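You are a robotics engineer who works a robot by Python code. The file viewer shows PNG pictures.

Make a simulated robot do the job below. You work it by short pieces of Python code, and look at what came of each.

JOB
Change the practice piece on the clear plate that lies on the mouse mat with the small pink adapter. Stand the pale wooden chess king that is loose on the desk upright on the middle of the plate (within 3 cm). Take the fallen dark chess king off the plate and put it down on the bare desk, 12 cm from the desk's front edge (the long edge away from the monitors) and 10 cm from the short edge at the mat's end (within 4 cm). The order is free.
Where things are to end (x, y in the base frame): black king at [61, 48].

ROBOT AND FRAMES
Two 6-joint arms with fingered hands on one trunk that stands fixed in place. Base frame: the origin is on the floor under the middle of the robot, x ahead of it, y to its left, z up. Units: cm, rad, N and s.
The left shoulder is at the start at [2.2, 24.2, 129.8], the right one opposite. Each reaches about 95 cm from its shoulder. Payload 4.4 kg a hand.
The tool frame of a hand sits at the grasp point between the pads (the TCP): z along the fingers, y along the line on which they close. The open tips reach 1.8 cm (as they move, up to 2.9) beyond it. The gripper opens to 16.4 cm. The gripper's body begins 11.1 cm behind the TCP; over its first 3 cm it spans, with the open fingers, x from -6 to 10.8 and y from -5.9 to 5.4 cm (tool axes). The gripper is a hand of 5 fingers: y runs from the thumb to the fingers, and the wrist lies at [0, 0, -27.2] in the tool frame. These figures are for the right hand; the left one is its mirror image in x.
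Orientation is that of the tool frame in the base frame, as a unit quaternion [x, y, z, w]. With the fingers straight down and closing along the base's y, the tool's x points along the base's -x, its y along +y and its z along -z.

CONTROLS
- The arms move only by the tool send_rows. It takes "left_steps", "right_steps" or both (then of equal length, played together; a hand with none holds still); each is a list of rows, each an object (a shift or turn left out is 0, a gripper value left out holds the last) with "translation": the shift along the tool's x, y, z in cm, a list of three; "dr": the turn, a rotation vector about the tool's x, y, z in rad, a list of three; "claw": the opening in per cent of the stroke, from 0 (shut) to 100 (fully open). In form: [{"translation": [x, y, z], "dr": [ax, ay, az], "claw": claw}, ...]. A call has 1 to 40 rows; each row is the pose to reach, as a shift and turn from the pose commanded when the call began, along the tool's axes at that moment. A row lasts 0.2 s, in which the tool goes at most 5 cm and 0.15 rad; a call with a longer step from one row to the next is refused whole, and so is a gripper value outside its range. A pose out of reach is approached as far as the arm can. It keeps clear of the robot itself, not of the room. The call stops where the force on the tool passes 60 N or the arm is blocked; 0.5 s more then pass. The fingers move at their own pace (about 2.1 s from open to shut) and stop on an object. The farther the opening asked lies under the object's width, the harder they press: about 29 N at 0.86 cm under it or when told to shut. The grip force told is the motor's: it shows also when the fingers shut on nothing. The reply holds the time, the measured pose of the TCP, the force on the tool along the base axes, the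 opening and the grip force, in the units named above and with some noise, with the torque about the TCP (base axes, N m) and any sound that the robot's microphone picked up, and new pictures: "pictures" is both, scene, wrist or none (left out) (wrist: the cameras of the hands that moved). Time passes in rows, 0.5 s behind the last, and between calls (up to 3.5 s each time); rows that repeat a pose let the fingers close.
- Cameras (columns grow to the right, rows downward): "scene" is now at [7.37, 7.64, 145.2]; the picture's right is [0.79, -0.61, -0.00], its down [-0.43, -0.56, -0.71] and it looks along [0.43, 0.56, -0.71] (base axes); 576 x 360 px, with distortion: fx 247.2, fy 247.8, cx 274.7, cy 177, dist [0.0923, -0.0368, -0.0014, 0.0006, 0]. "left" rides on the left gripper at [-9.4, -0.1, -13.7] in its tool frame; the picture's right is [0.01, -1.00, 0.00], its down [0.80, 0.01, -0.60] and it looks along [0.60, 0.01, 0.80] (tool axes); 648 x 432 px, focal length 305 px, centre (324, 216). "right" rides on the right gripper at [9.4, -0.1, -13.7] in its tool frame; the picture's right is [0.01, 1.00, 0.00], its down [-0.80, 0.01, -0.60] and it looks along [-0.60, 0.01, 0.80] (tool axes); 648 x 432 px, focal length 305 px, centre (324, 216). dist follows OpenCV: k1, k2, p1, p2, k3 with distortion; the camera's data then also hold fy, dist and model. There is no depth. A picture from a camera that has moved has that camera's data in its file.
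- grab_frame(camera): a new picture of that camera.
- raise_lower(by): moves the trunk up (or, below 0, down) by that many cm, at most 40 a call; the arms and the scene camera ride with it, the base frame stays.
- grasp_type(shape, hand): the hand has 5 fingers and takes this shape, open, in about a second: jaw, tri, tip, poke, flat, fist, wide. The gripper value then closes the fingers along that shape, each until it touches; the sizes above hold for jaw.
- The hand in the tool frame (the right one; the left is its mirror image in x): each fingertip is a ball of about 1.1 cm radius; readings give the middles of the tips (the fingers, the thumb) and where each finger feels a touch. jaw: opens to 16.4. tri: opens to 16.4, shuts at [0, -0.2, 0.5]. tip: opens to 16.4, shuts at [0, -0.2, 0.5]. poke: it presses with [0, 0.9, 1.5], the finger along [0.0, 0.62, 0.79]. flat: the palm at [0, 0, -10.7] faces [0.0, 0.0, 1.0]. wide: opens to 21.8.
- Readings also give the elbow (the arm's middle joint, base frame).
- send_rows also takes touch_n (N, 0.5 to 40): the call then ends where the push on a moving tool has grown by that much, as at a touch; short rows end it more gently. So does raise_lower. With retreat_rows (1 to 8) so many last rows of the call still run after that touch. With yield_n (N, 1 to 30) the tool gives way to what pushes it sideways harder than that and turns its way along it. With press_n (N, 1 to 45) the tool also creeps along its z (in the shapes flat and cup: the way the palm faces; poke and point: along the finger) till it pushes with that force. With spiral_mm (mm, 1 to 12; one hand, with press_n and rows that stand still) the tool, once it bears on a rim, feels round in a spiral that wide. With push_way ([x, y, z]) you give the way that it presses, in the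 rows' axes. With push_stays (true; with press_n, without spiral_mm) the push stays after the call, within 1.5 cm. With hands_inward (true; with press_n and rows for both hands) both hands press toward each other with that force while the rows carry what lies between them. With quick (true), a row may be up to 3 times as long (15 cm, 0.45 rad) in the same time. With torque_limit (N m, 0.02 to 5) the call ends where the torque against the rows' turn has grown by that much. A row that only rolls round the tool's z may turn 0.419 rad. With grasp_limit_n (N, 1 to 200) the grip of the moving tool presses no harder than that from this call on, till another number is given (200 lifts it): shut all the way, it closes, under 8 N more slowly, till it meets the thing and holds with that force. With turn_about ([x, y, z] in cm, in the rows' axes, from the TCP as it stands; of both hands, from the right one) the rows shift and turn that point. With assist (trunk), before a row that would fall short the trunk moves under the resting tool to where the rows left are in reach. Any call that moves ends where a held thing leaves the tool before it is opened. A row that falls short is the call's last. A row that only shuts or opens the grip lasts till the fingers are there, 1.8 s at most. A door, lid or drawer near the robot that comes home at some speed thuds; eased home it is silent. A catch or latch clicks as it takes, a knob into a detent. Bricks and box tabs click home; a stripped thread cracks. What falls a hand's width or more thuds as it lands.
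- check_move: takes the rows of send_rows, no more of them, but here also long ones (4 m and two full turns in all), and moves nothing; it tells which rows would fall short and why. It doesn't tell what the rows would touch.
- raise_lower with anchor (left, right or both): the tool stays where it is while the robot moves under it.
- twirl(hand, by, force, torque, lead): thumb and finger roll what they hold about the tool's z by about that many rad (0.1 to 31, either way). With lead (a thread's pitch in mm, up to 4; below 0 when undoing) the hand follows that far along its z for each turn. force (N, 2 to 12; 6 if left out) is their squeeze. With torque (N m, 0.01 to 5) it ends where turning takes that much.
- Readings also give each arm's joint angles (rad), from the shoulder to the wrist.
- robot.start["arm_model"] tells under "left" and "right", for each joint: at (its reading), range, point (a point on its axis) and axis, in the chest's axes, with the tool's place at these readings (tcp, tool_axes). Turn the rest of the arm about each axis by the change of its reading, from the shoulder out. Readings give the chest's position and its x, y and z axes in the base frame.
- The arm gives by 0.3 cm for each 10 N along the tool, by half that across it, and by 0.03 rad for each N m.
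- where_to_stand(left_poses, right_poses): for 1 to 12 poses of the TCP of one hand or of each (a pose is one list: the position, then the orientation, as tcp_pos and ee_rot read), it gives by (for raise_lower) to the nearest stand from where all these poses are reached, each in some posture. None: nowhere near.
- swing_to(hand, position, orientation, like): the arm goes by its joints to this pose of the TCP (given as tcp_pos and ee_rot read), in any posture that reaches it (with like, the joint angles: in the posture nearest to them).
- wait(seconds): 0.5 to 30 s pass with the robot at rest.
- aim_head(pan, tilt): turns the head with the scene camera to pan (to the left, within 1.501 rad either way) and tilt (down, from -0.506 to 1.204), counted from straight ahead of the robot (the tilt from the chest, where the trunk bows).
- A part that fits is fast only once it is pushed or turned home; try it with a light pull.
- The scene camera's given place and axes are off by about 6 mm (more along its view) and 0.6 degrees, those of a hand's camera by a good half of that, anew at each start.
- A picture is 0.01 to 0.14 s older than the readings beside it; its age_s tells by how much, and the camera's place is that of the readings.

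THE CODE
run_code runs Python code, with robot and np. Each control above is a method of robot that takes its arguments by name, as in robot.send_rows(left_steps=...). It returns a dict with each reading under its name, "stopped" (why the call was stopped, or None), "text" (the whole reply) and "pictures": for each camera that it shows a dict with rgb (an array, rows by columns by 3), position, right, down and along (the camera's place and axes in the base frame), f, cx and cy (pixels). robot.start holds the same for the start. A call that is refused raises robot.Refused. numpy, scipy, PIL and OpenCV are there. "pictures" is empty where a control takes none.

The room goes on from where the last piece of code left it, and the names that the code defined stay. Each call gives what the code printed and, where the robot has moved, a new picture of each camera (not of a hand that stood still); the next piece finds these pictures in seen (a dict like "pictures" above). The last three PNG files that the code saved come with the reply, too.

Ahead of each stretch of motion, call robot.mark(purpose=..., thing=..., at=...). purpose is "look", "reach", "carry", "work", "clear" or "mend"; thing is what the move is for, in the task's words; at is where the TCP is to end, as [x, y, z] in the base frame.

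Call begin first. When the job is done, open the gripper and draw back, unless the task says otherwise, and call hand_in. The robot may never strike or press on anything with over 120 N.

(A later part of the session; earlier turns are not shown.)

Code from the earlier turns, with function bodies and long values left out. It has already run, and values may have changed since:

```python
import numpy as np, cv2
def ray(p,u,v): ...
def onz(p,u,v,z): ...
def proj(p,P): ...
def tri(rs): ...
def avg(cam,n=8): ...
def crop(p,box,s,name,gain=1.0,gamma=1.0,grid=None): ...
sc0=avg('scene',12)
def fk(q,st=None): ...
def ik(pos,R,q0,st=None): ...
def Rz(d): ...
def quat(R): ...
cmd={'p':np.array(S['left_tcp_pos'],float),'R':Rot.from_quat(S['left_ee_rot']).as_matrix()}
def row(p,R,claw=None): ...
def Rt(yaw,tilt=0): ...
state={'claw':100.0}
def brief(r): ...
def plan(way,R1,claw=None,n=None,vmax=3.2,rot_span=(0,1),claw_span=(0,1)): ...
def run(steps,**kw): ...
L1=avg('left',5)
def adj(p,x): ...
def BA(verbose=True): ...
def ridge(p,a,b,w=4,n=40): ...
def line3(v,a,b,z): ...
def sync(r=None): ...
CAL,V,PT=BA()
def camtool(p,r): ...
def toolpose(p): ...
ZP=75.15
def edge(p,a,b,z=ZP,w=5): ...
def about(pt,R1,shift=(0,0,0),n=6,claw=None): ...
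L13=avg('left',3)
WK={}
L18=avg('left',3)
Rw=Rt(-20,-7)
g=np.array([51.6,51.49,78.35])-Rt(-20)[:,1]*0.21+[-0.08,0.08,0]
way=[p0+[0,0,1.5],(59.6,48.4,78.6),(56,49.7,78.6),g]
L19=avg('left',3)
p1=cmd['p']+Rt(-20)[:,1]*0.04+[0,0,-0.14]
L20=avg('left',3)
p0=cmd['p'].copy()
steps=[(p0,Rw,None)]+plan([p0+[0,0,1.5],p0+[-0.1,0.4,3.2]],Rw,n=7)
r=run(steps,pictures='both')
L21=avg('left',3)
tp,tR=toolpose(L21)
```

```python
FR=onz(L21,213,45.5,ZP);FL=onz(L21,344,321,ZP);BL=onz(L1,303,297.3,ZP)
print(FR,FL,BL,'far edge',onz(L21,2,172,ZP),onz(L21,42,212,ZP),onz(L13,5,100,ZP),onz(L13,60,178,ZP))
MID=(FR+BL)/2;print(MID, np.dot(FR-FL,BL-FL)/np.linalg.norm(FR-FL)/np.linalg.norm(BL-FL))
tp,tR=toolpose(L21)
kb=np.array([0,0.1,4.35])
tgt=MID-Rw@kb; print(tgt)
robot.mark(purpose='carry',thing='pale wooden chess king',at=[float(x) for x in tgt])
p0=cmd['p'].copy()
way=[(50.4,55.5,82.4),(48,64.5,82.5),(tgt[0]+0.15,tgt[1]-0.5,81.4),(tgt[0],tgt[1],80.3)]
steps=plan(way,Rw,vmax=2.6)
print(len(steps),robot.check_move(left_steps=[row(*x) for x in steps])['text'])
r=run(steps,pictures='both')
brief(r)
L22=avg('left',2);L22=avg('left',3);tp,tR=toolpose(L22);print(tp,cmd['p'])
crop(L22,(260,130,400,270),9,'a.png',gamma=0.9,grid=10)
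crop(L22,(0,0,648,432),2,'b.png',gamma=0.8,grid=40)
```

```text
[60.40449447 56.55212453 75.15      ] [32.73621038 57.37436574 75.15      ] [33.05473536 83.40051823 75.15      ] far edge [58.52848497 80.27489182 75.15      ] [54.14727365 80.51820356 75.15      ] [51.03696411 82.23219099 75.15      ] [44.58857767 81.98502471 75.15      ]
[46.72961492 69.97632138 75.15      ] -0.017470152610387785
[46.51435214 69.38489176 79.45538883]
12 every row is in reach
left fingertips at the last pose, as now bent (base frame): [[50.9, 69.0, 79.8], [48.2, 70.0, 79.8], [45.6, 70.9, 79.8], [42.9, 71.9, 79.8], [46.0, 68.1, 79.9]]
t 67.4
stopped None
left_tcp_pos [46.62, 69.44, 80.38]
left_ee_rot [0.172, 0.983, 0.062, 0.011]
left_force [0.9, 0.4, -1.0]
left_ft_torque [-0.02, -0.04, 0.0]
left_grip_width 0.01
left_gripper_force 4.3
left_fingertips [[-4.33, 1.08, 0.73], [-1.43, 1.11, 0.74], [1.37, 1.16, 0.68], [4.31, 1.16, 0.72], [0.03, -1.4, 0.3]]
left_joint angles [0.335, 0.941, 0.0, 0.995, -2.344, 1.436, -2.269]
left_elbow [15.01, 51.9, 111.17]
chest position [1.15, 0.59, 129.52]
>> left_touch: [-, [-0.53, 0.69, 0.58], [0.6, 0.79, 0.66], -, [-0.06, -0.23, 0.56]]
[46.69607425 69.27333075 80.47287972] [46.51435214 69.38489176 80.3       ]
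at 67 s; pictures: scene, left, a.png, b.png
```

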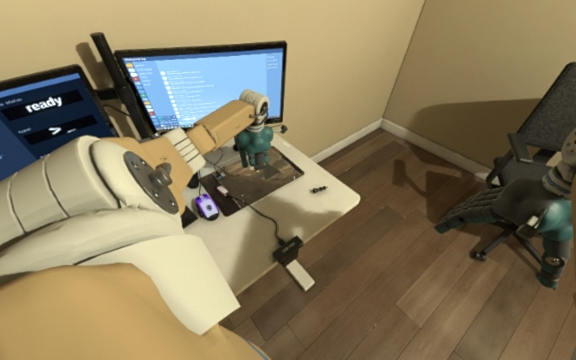

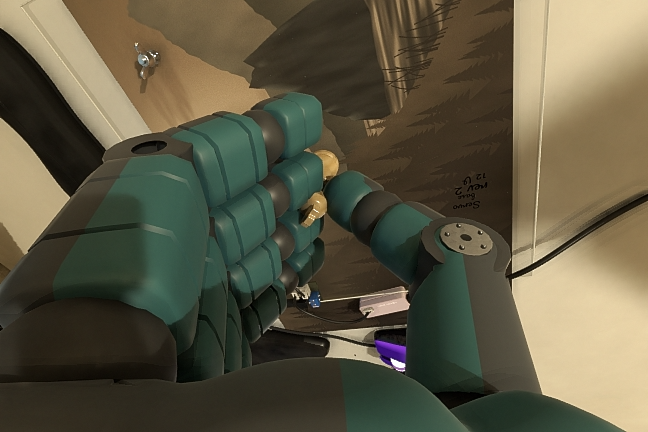

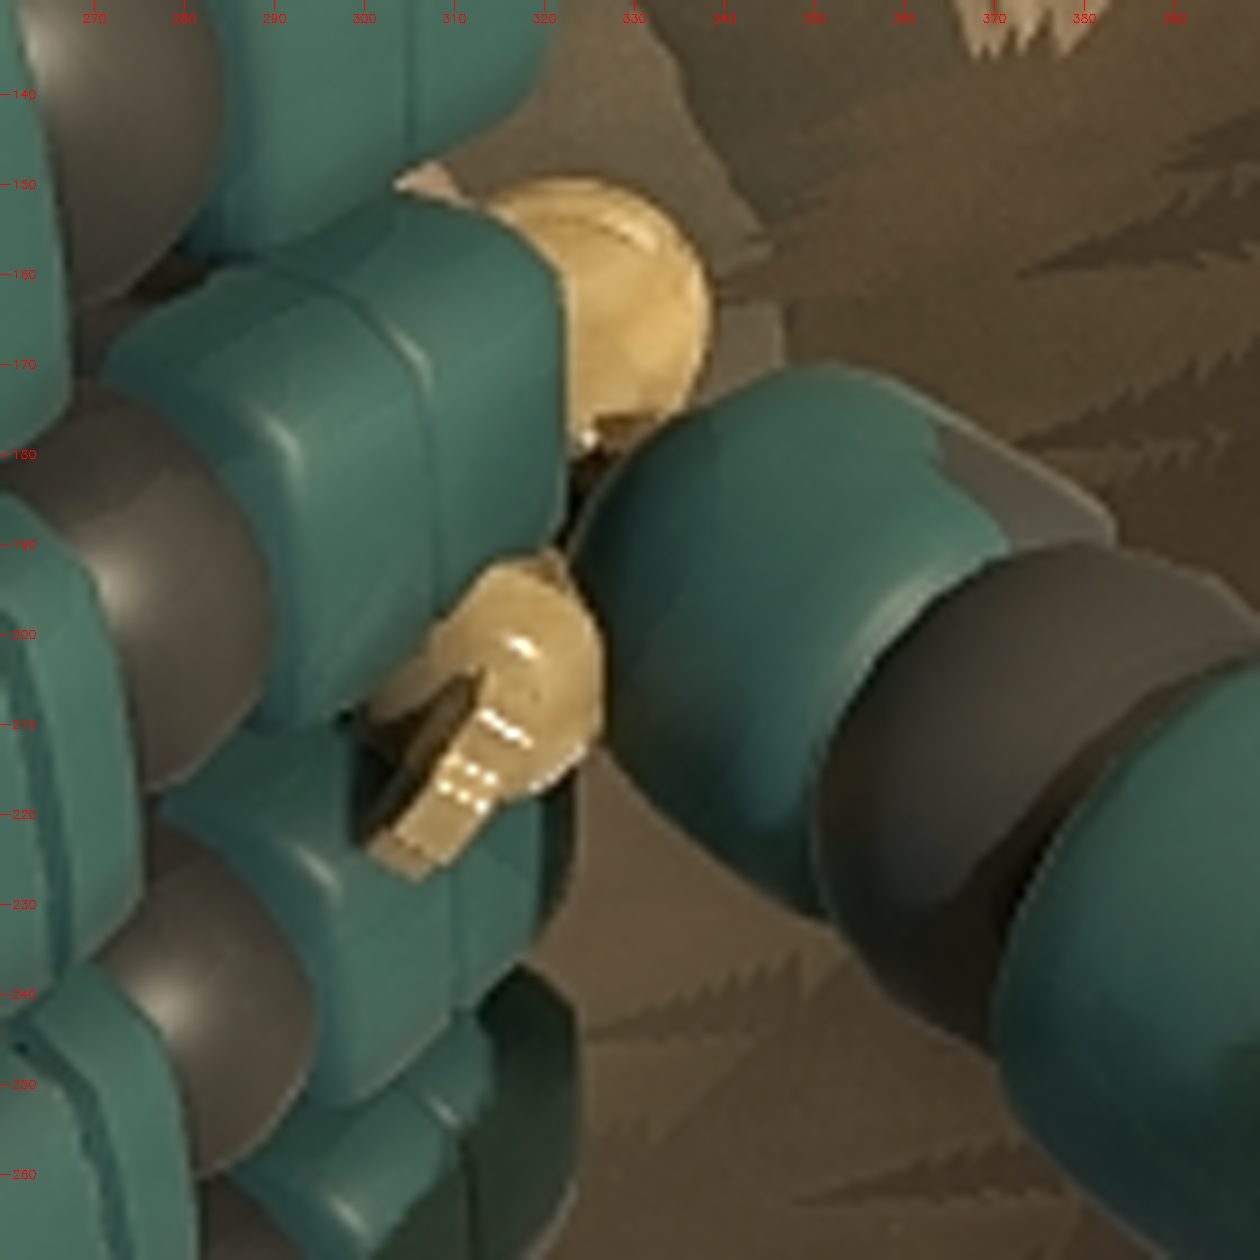

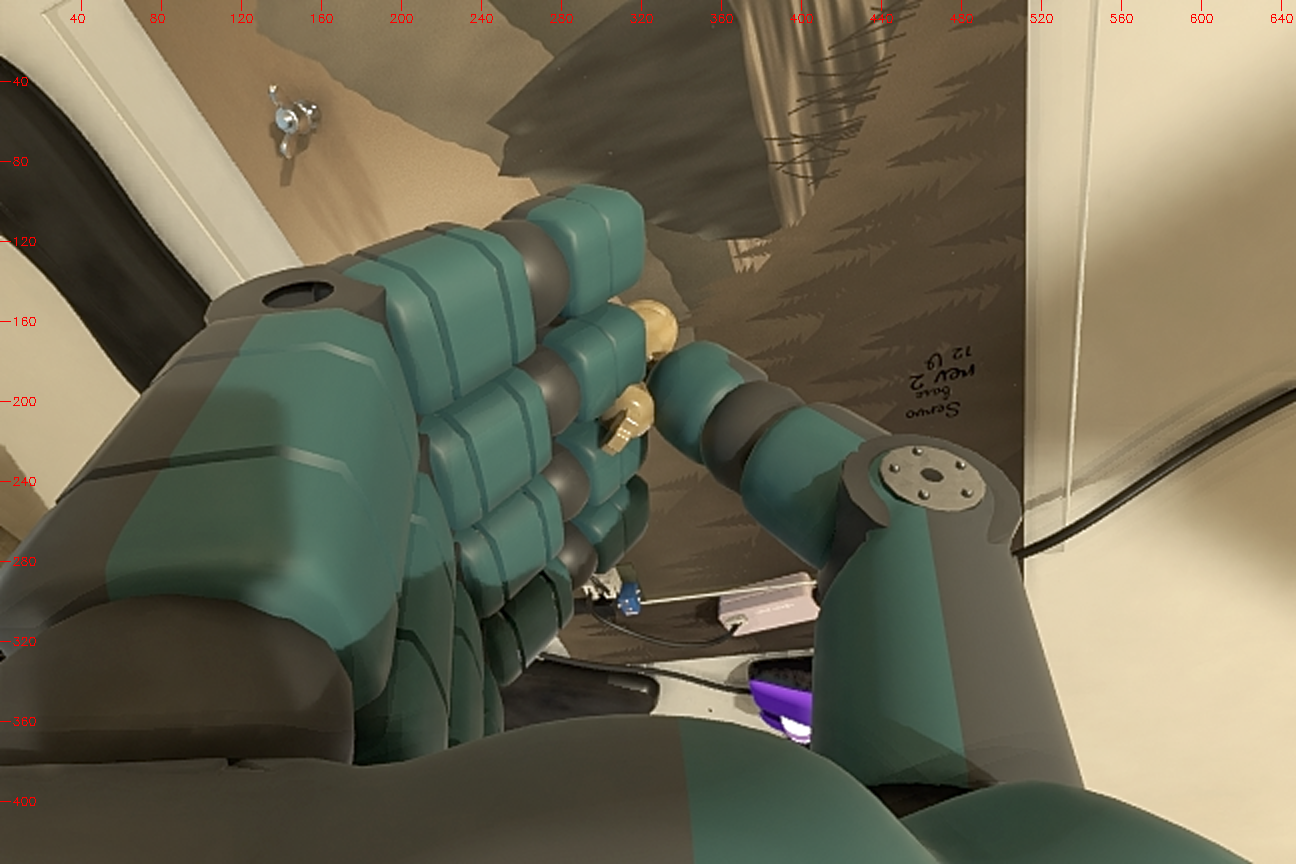

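```python
for n,uv in {'far':(30,15),'far2':(118,137),'front':(546,20),'front2':(533,250),'left':(335,299),'FL':(531,275)}.items(): print(n,onz(L22,*uv,ZP).round(2))
print('base',(tp+tR@kb).round(2))
p0=cmd['p'].copy()
steps=[(np.array([p0[0]-0.1,p0[1]+0.05,z]),Rw,None) for z in [80.1,79.88,79.72]+list(np.arange(79.64,79.1,-0.06))]
robot.mark(purpose='carry',thing='pale wooden chess king',at=[float(p0[0]-0.1),float(p0[1]+0.05),79.45])
r=run(steps,touch_n=1.5,pictures='wrist')
brief(r)
L23=avg('left',3);tp,tR=toolpose(L23);print(tp,cmd['p'])
crop(L23,(260,130,400,270),9,'a.png',gamma=0.9,grid=10)
```

```text
far [60.64 83.14 75.15]
far2 [53.01 83.51 75.15]
front [50.74 56.87 75.15]
front2 [35.26 57.31 75.15]
left [32.84 74.12 75.15]
FL [32.49 57.43 75.15]
base [46.92 69.88 76.17]
t 70.3
stopped stopped in row 12 (left hand): the force on the tool changed by as much as was asked; the commanded pose now lies on the row's line, as far along as the tool got
left_tcp_pos [46.43, 69.35, 79.38]
left_ee_rot [0.172, 0.983, 0.062, 0.011]
left_force [1.0, -0.4, -0.8]
left_ft_torque [0.0, 0.0, -0.05]
left_grip_width 0.01
left_gripper_force 4.4
left_fingertips [[-4.33, 0.97, 0.58], [-1.36, 1.02, 0.69], [1.41, 0.95, 0.59], [4.29, 1.08, 0.58], [0.03, -1.4, 0.3]]
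left_joint angles [0.337, 0.927, 0.0, 0.972, -2.356, 1.417, -2.279]
left_elbow [15.07, 51.85, 111.26]
chest position [1.14, 0.58, 129.52]
>> left_touch: [-, [-0.55, 0.73, 0.57], [0.69, 0.7, 0.67], -, [-0.03, -0.26, 0.45]]
[46.37076164 69.14718922 79.47697341] [46.43 69.35 79.38]
at 70 s; pictures: scene, left, a.png
```

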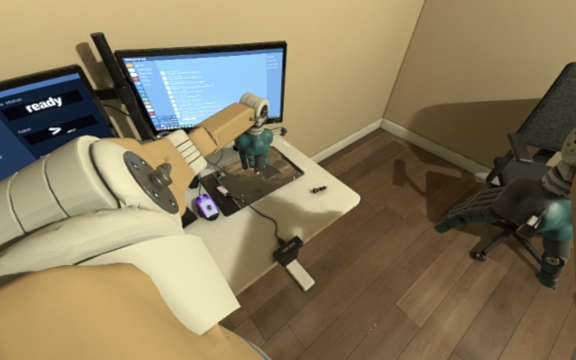

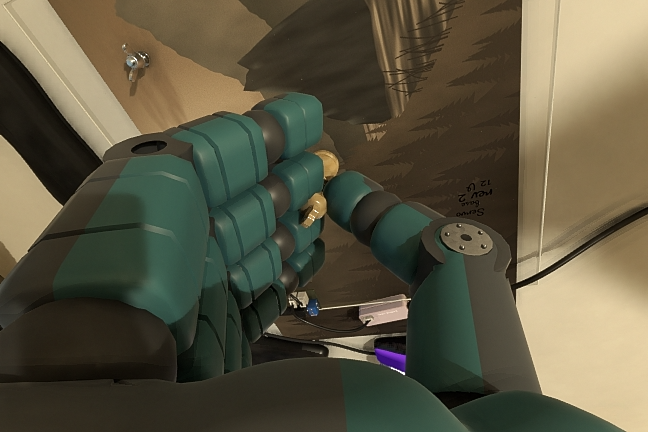

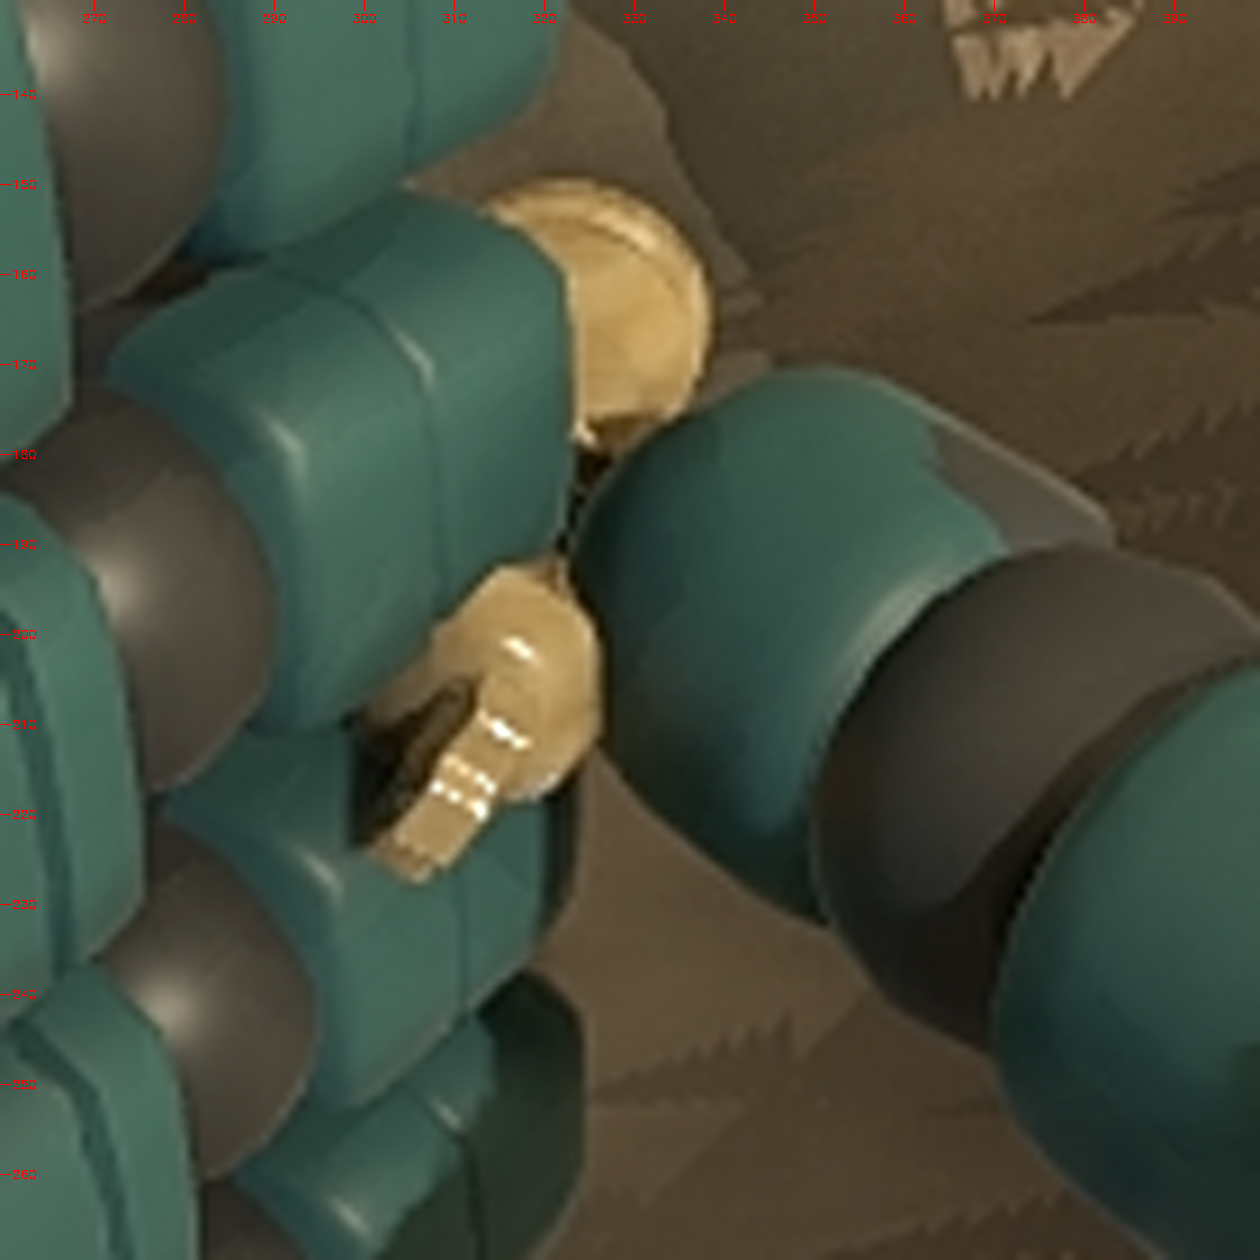

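```python
robot.mark(purpose='clear',thing='pale wooden chess king',at=[float(x) for x in cmd['p']])
r=run([(cmd['p'],cmd['R'],c) for c in (2.5,2.5,5,5)],pictures='wrist')
brief(r)
L24=avg('left',3)
crop(L24,(260,130,400,270),9,'a.png',gamma=0.9,grid=10)
```

```text
t 71.8
stopped None
left_tcp_pos [46.4, 69.38, 79.4]
left_ee_rot [0.172, 0.983, 0.062, 0.011]
left_force [-0.3, 0.1, -0.7]
left_ft_torque [0.01, -0.01, -0.01]
left_grip_width 0.71
left_gripper_force 0.2
left_fingertips [[-4.38, 1.54, 0.68], [-1.42, 1.54, 0.69], [1.35, 1.5, 0.69], [4.26, 1.52, 0.72], [0.04, -1.84, 0.32]]
left_joint angles [0.337, 0.929, 0.0, 0.974, -2.354, 1.417, -2.279]
left_elbow [15.2, 51.68, 111.19]
chest position [1.14, 0.58, 129.52]
at 72 s; pictures: scene, left, a.png
```

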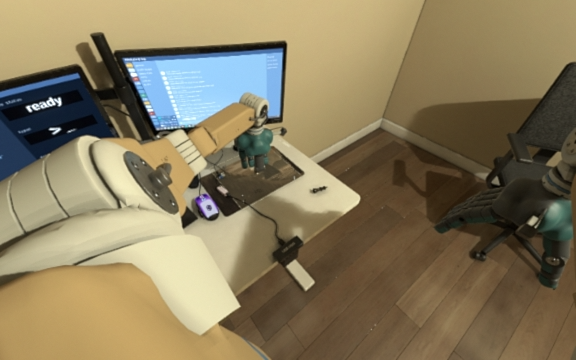

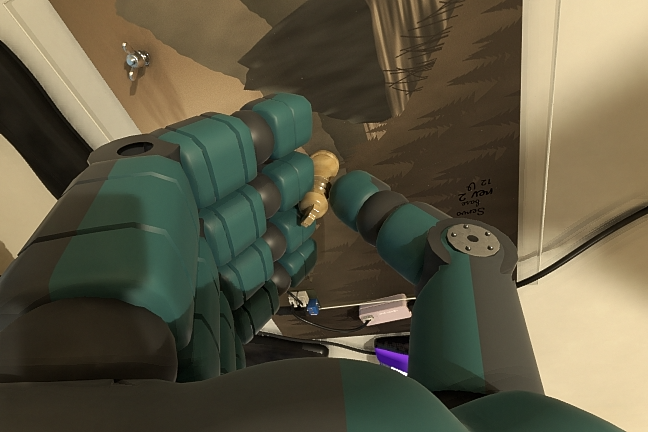

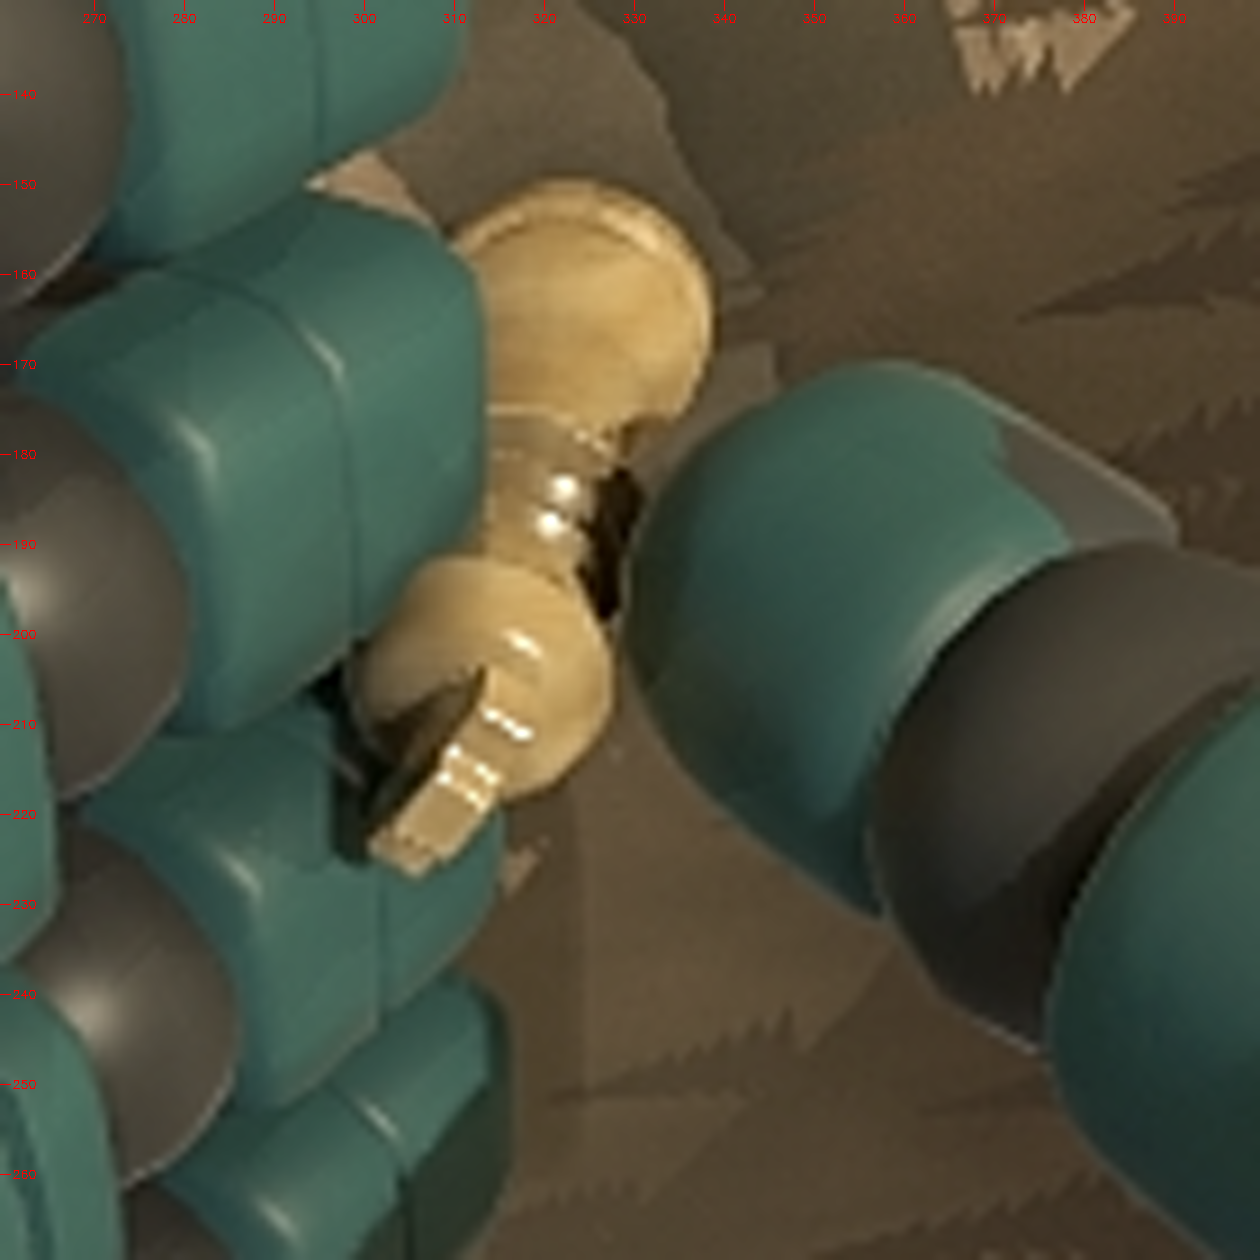

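```python
p0=cmd['p'].copy()
end=np.array([47.0,61.0,96.0])
robot.mark(purpose='clear',thing='pale wooden chess king',at=[float(x) for x in end])
steps=[(p0,Rw,22)]; state['claw']=22
steps+=plan([p0+[0,0,3],p0+[0,-0.3,6.5],(46.7,66,91.5),end],Rt(-20,-3),claw=100,vmax=2.8,rot_span=(0.4,1))
r=run(steps,pictures='both')
brief(r)
L25=avg('left',2);L25=avg('left',4);sc25=avg('scene',10)
crop(L25,(0,0,648,432),2,'a.png',gamma=0.8,grid=40)
crop(sc25,(190,120,370,300),6,'b.png',gamma=0.8,grid=10)
crop(sc0,(190,120,370,300),6,'c.png',gamma=0.8,grid=10)
```

```text
t 74.9
stopped None
left_tcp_pos [46.96, 61.03, 96.12]
left_ee_rot [0.173, 0.985, 0.026, 0.006]
left_force [0.5, 1.1, 0.7]
left_ft_torque [0.04, -0.01, -0.01]
left_grip_width 9.68
left_gripper_force 0.1
left_fingertips [[-4.34, 5.92, 0.71], [-1.39, 5.88, 0.71], [1.42, 5.93, 0.74], [4.23, 5.88, 0.68], [0.05, -6.01, 0.45]]
left_joint angles [0.342, 1.129, 0.0, 1.428, -2.091, 1.798, -1.963]
left_elbow [13.87, 55.4, 117.03]
chest position [1.15, 0.57, 129.52]
at 75 s; pictures: scene, left, a.png, b.png, c.png
```

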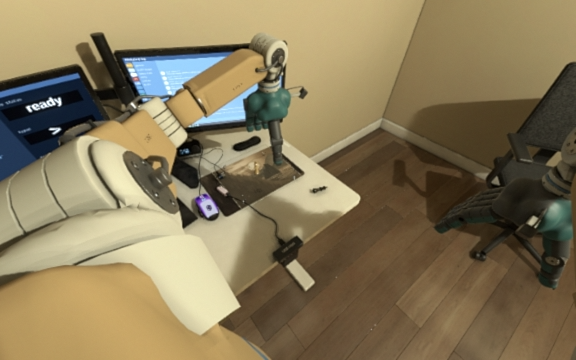

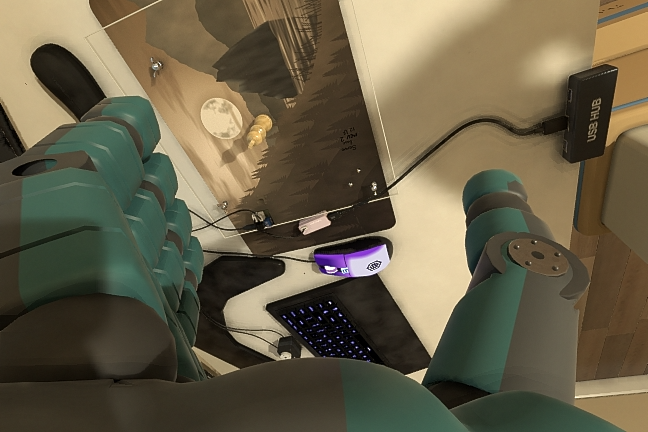

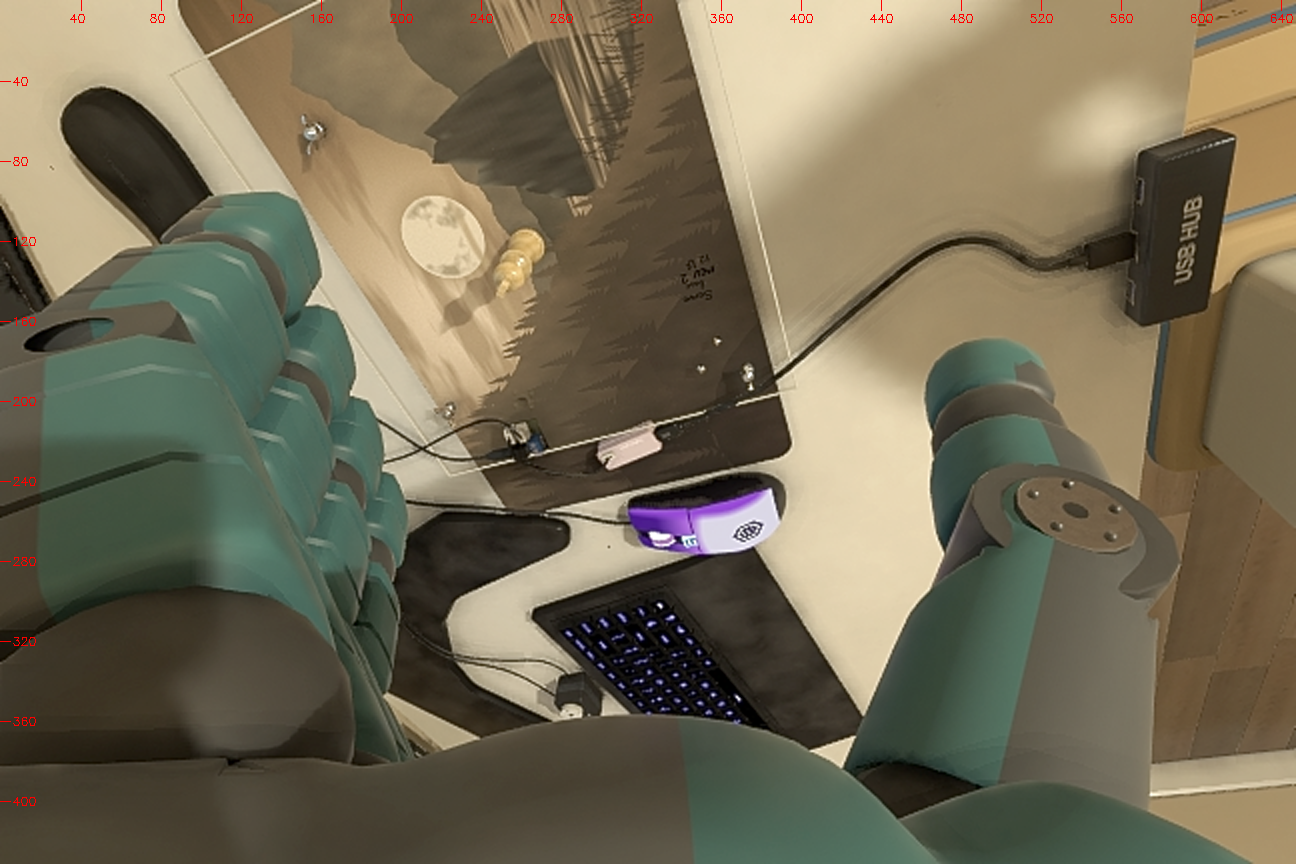

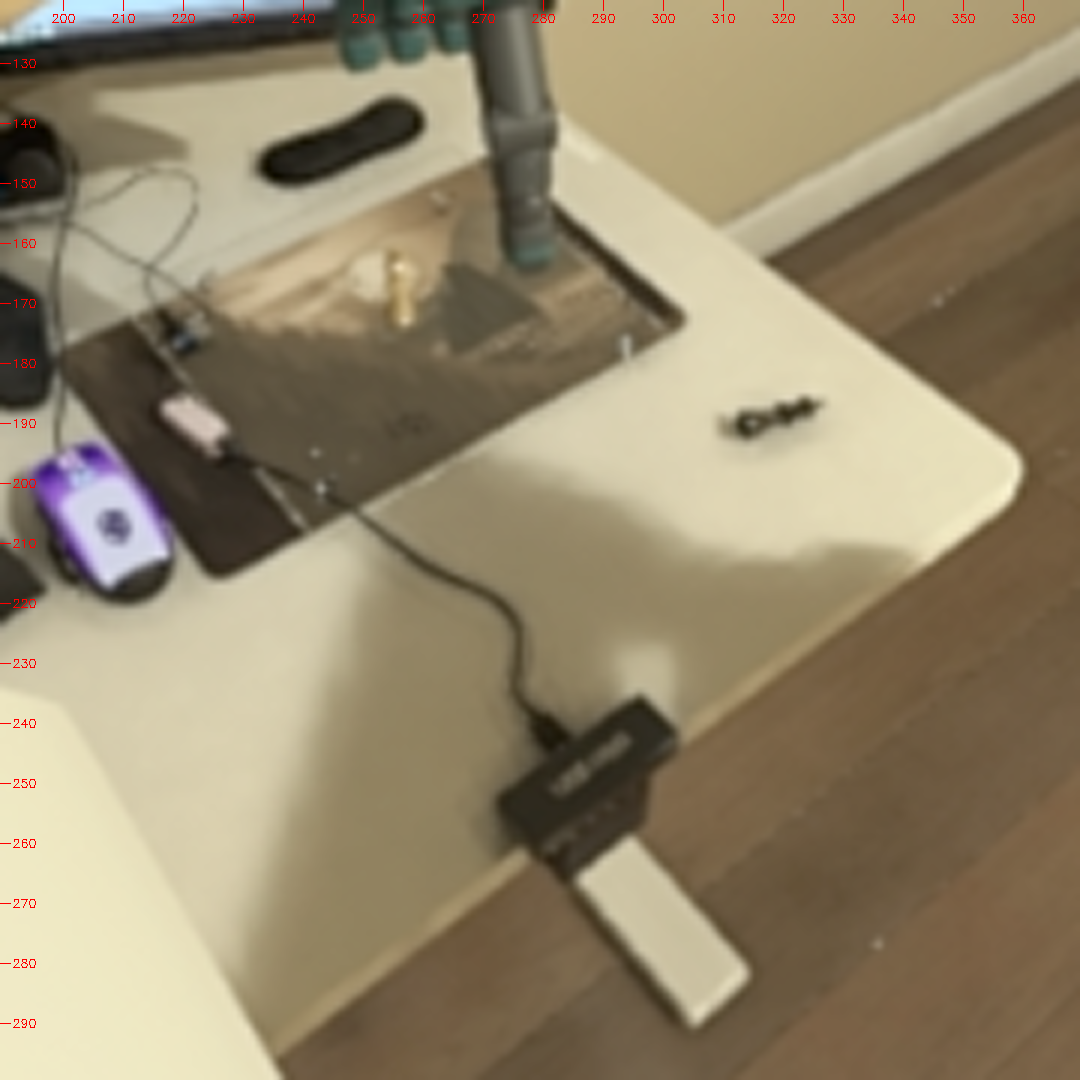

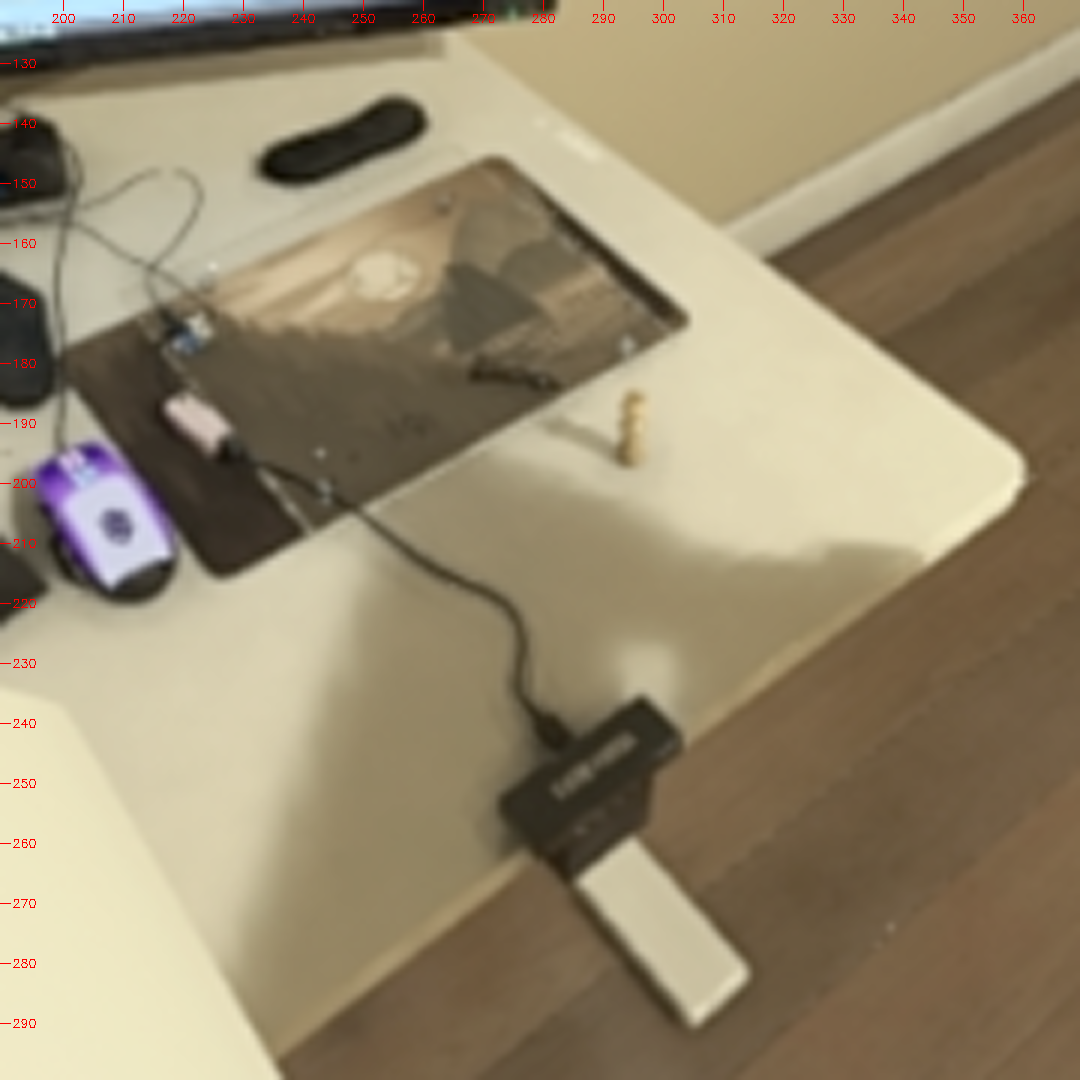

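```python
c=[onz(L25,*uv,ZP) for uv in [(85,37),(223,236),(396,193)]];print(np.round(c,2))
mid=(c[0]+c[2])/2;wb=onz(L25,262.3,121.5,ZP+0.2);print('middle',mid.round(2),'king base',wb.round(2),np.linalg.norm((wb-mid)[:2]).round(2))
print('upright top would be at',proj(L25,wb+[0,0,5.95]).round(1))
s=adj(sc25,CAL['s'])
a=onz(s,312,190.7,74.9);b=onz(s,326,186.8,74.7);print('dark king',a.round(1),b.round(1),((a+b)/2).round(1))
print('dark king, hand camera',onz(L18,329,182,74.8).round(1))
r=robot.wait(seconds=0.5);print(r['left_grip_width'],r['left_gripper_force'],r.get('left_touch'))
crop(L25,(220,90,300,170),10,'a.png',gamma=0.9,grid=10)
```

```text
[[60.99 82.92 75.15]
 [33.32 83.78 75.15]
 [32.54 57.51 75.15]]
middle [46.76 70.21 75.15] king base [47.12 69.75 75.35] 0.59
upright top would be at [[249.6 142.5]]
dark king [57.7 48.4 74.9] [63.6 46.8 74.7] [60.7 47.6 74.8]
dark king, hand camera [61.2 47.5 74.8]
16.36 0.1 None
at 76 s; pictures: scene, left, a.png
```

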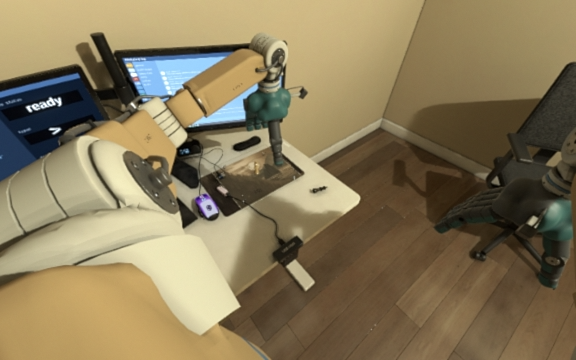

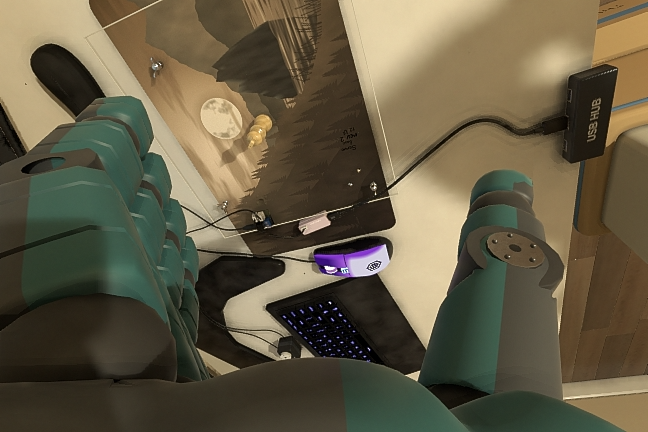

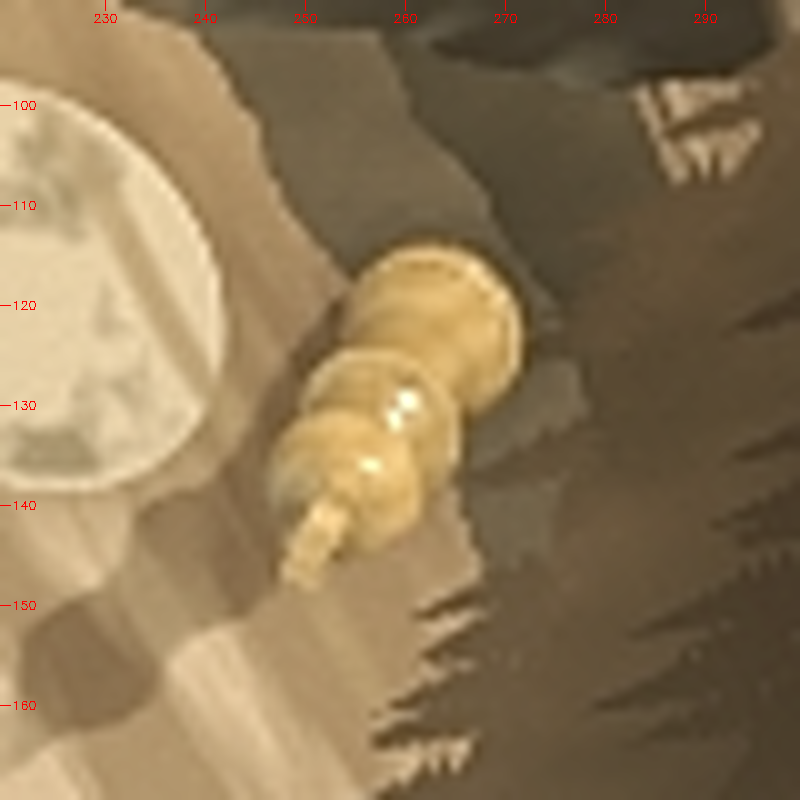

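Request:
hand_in()

```text
Handed in.
```

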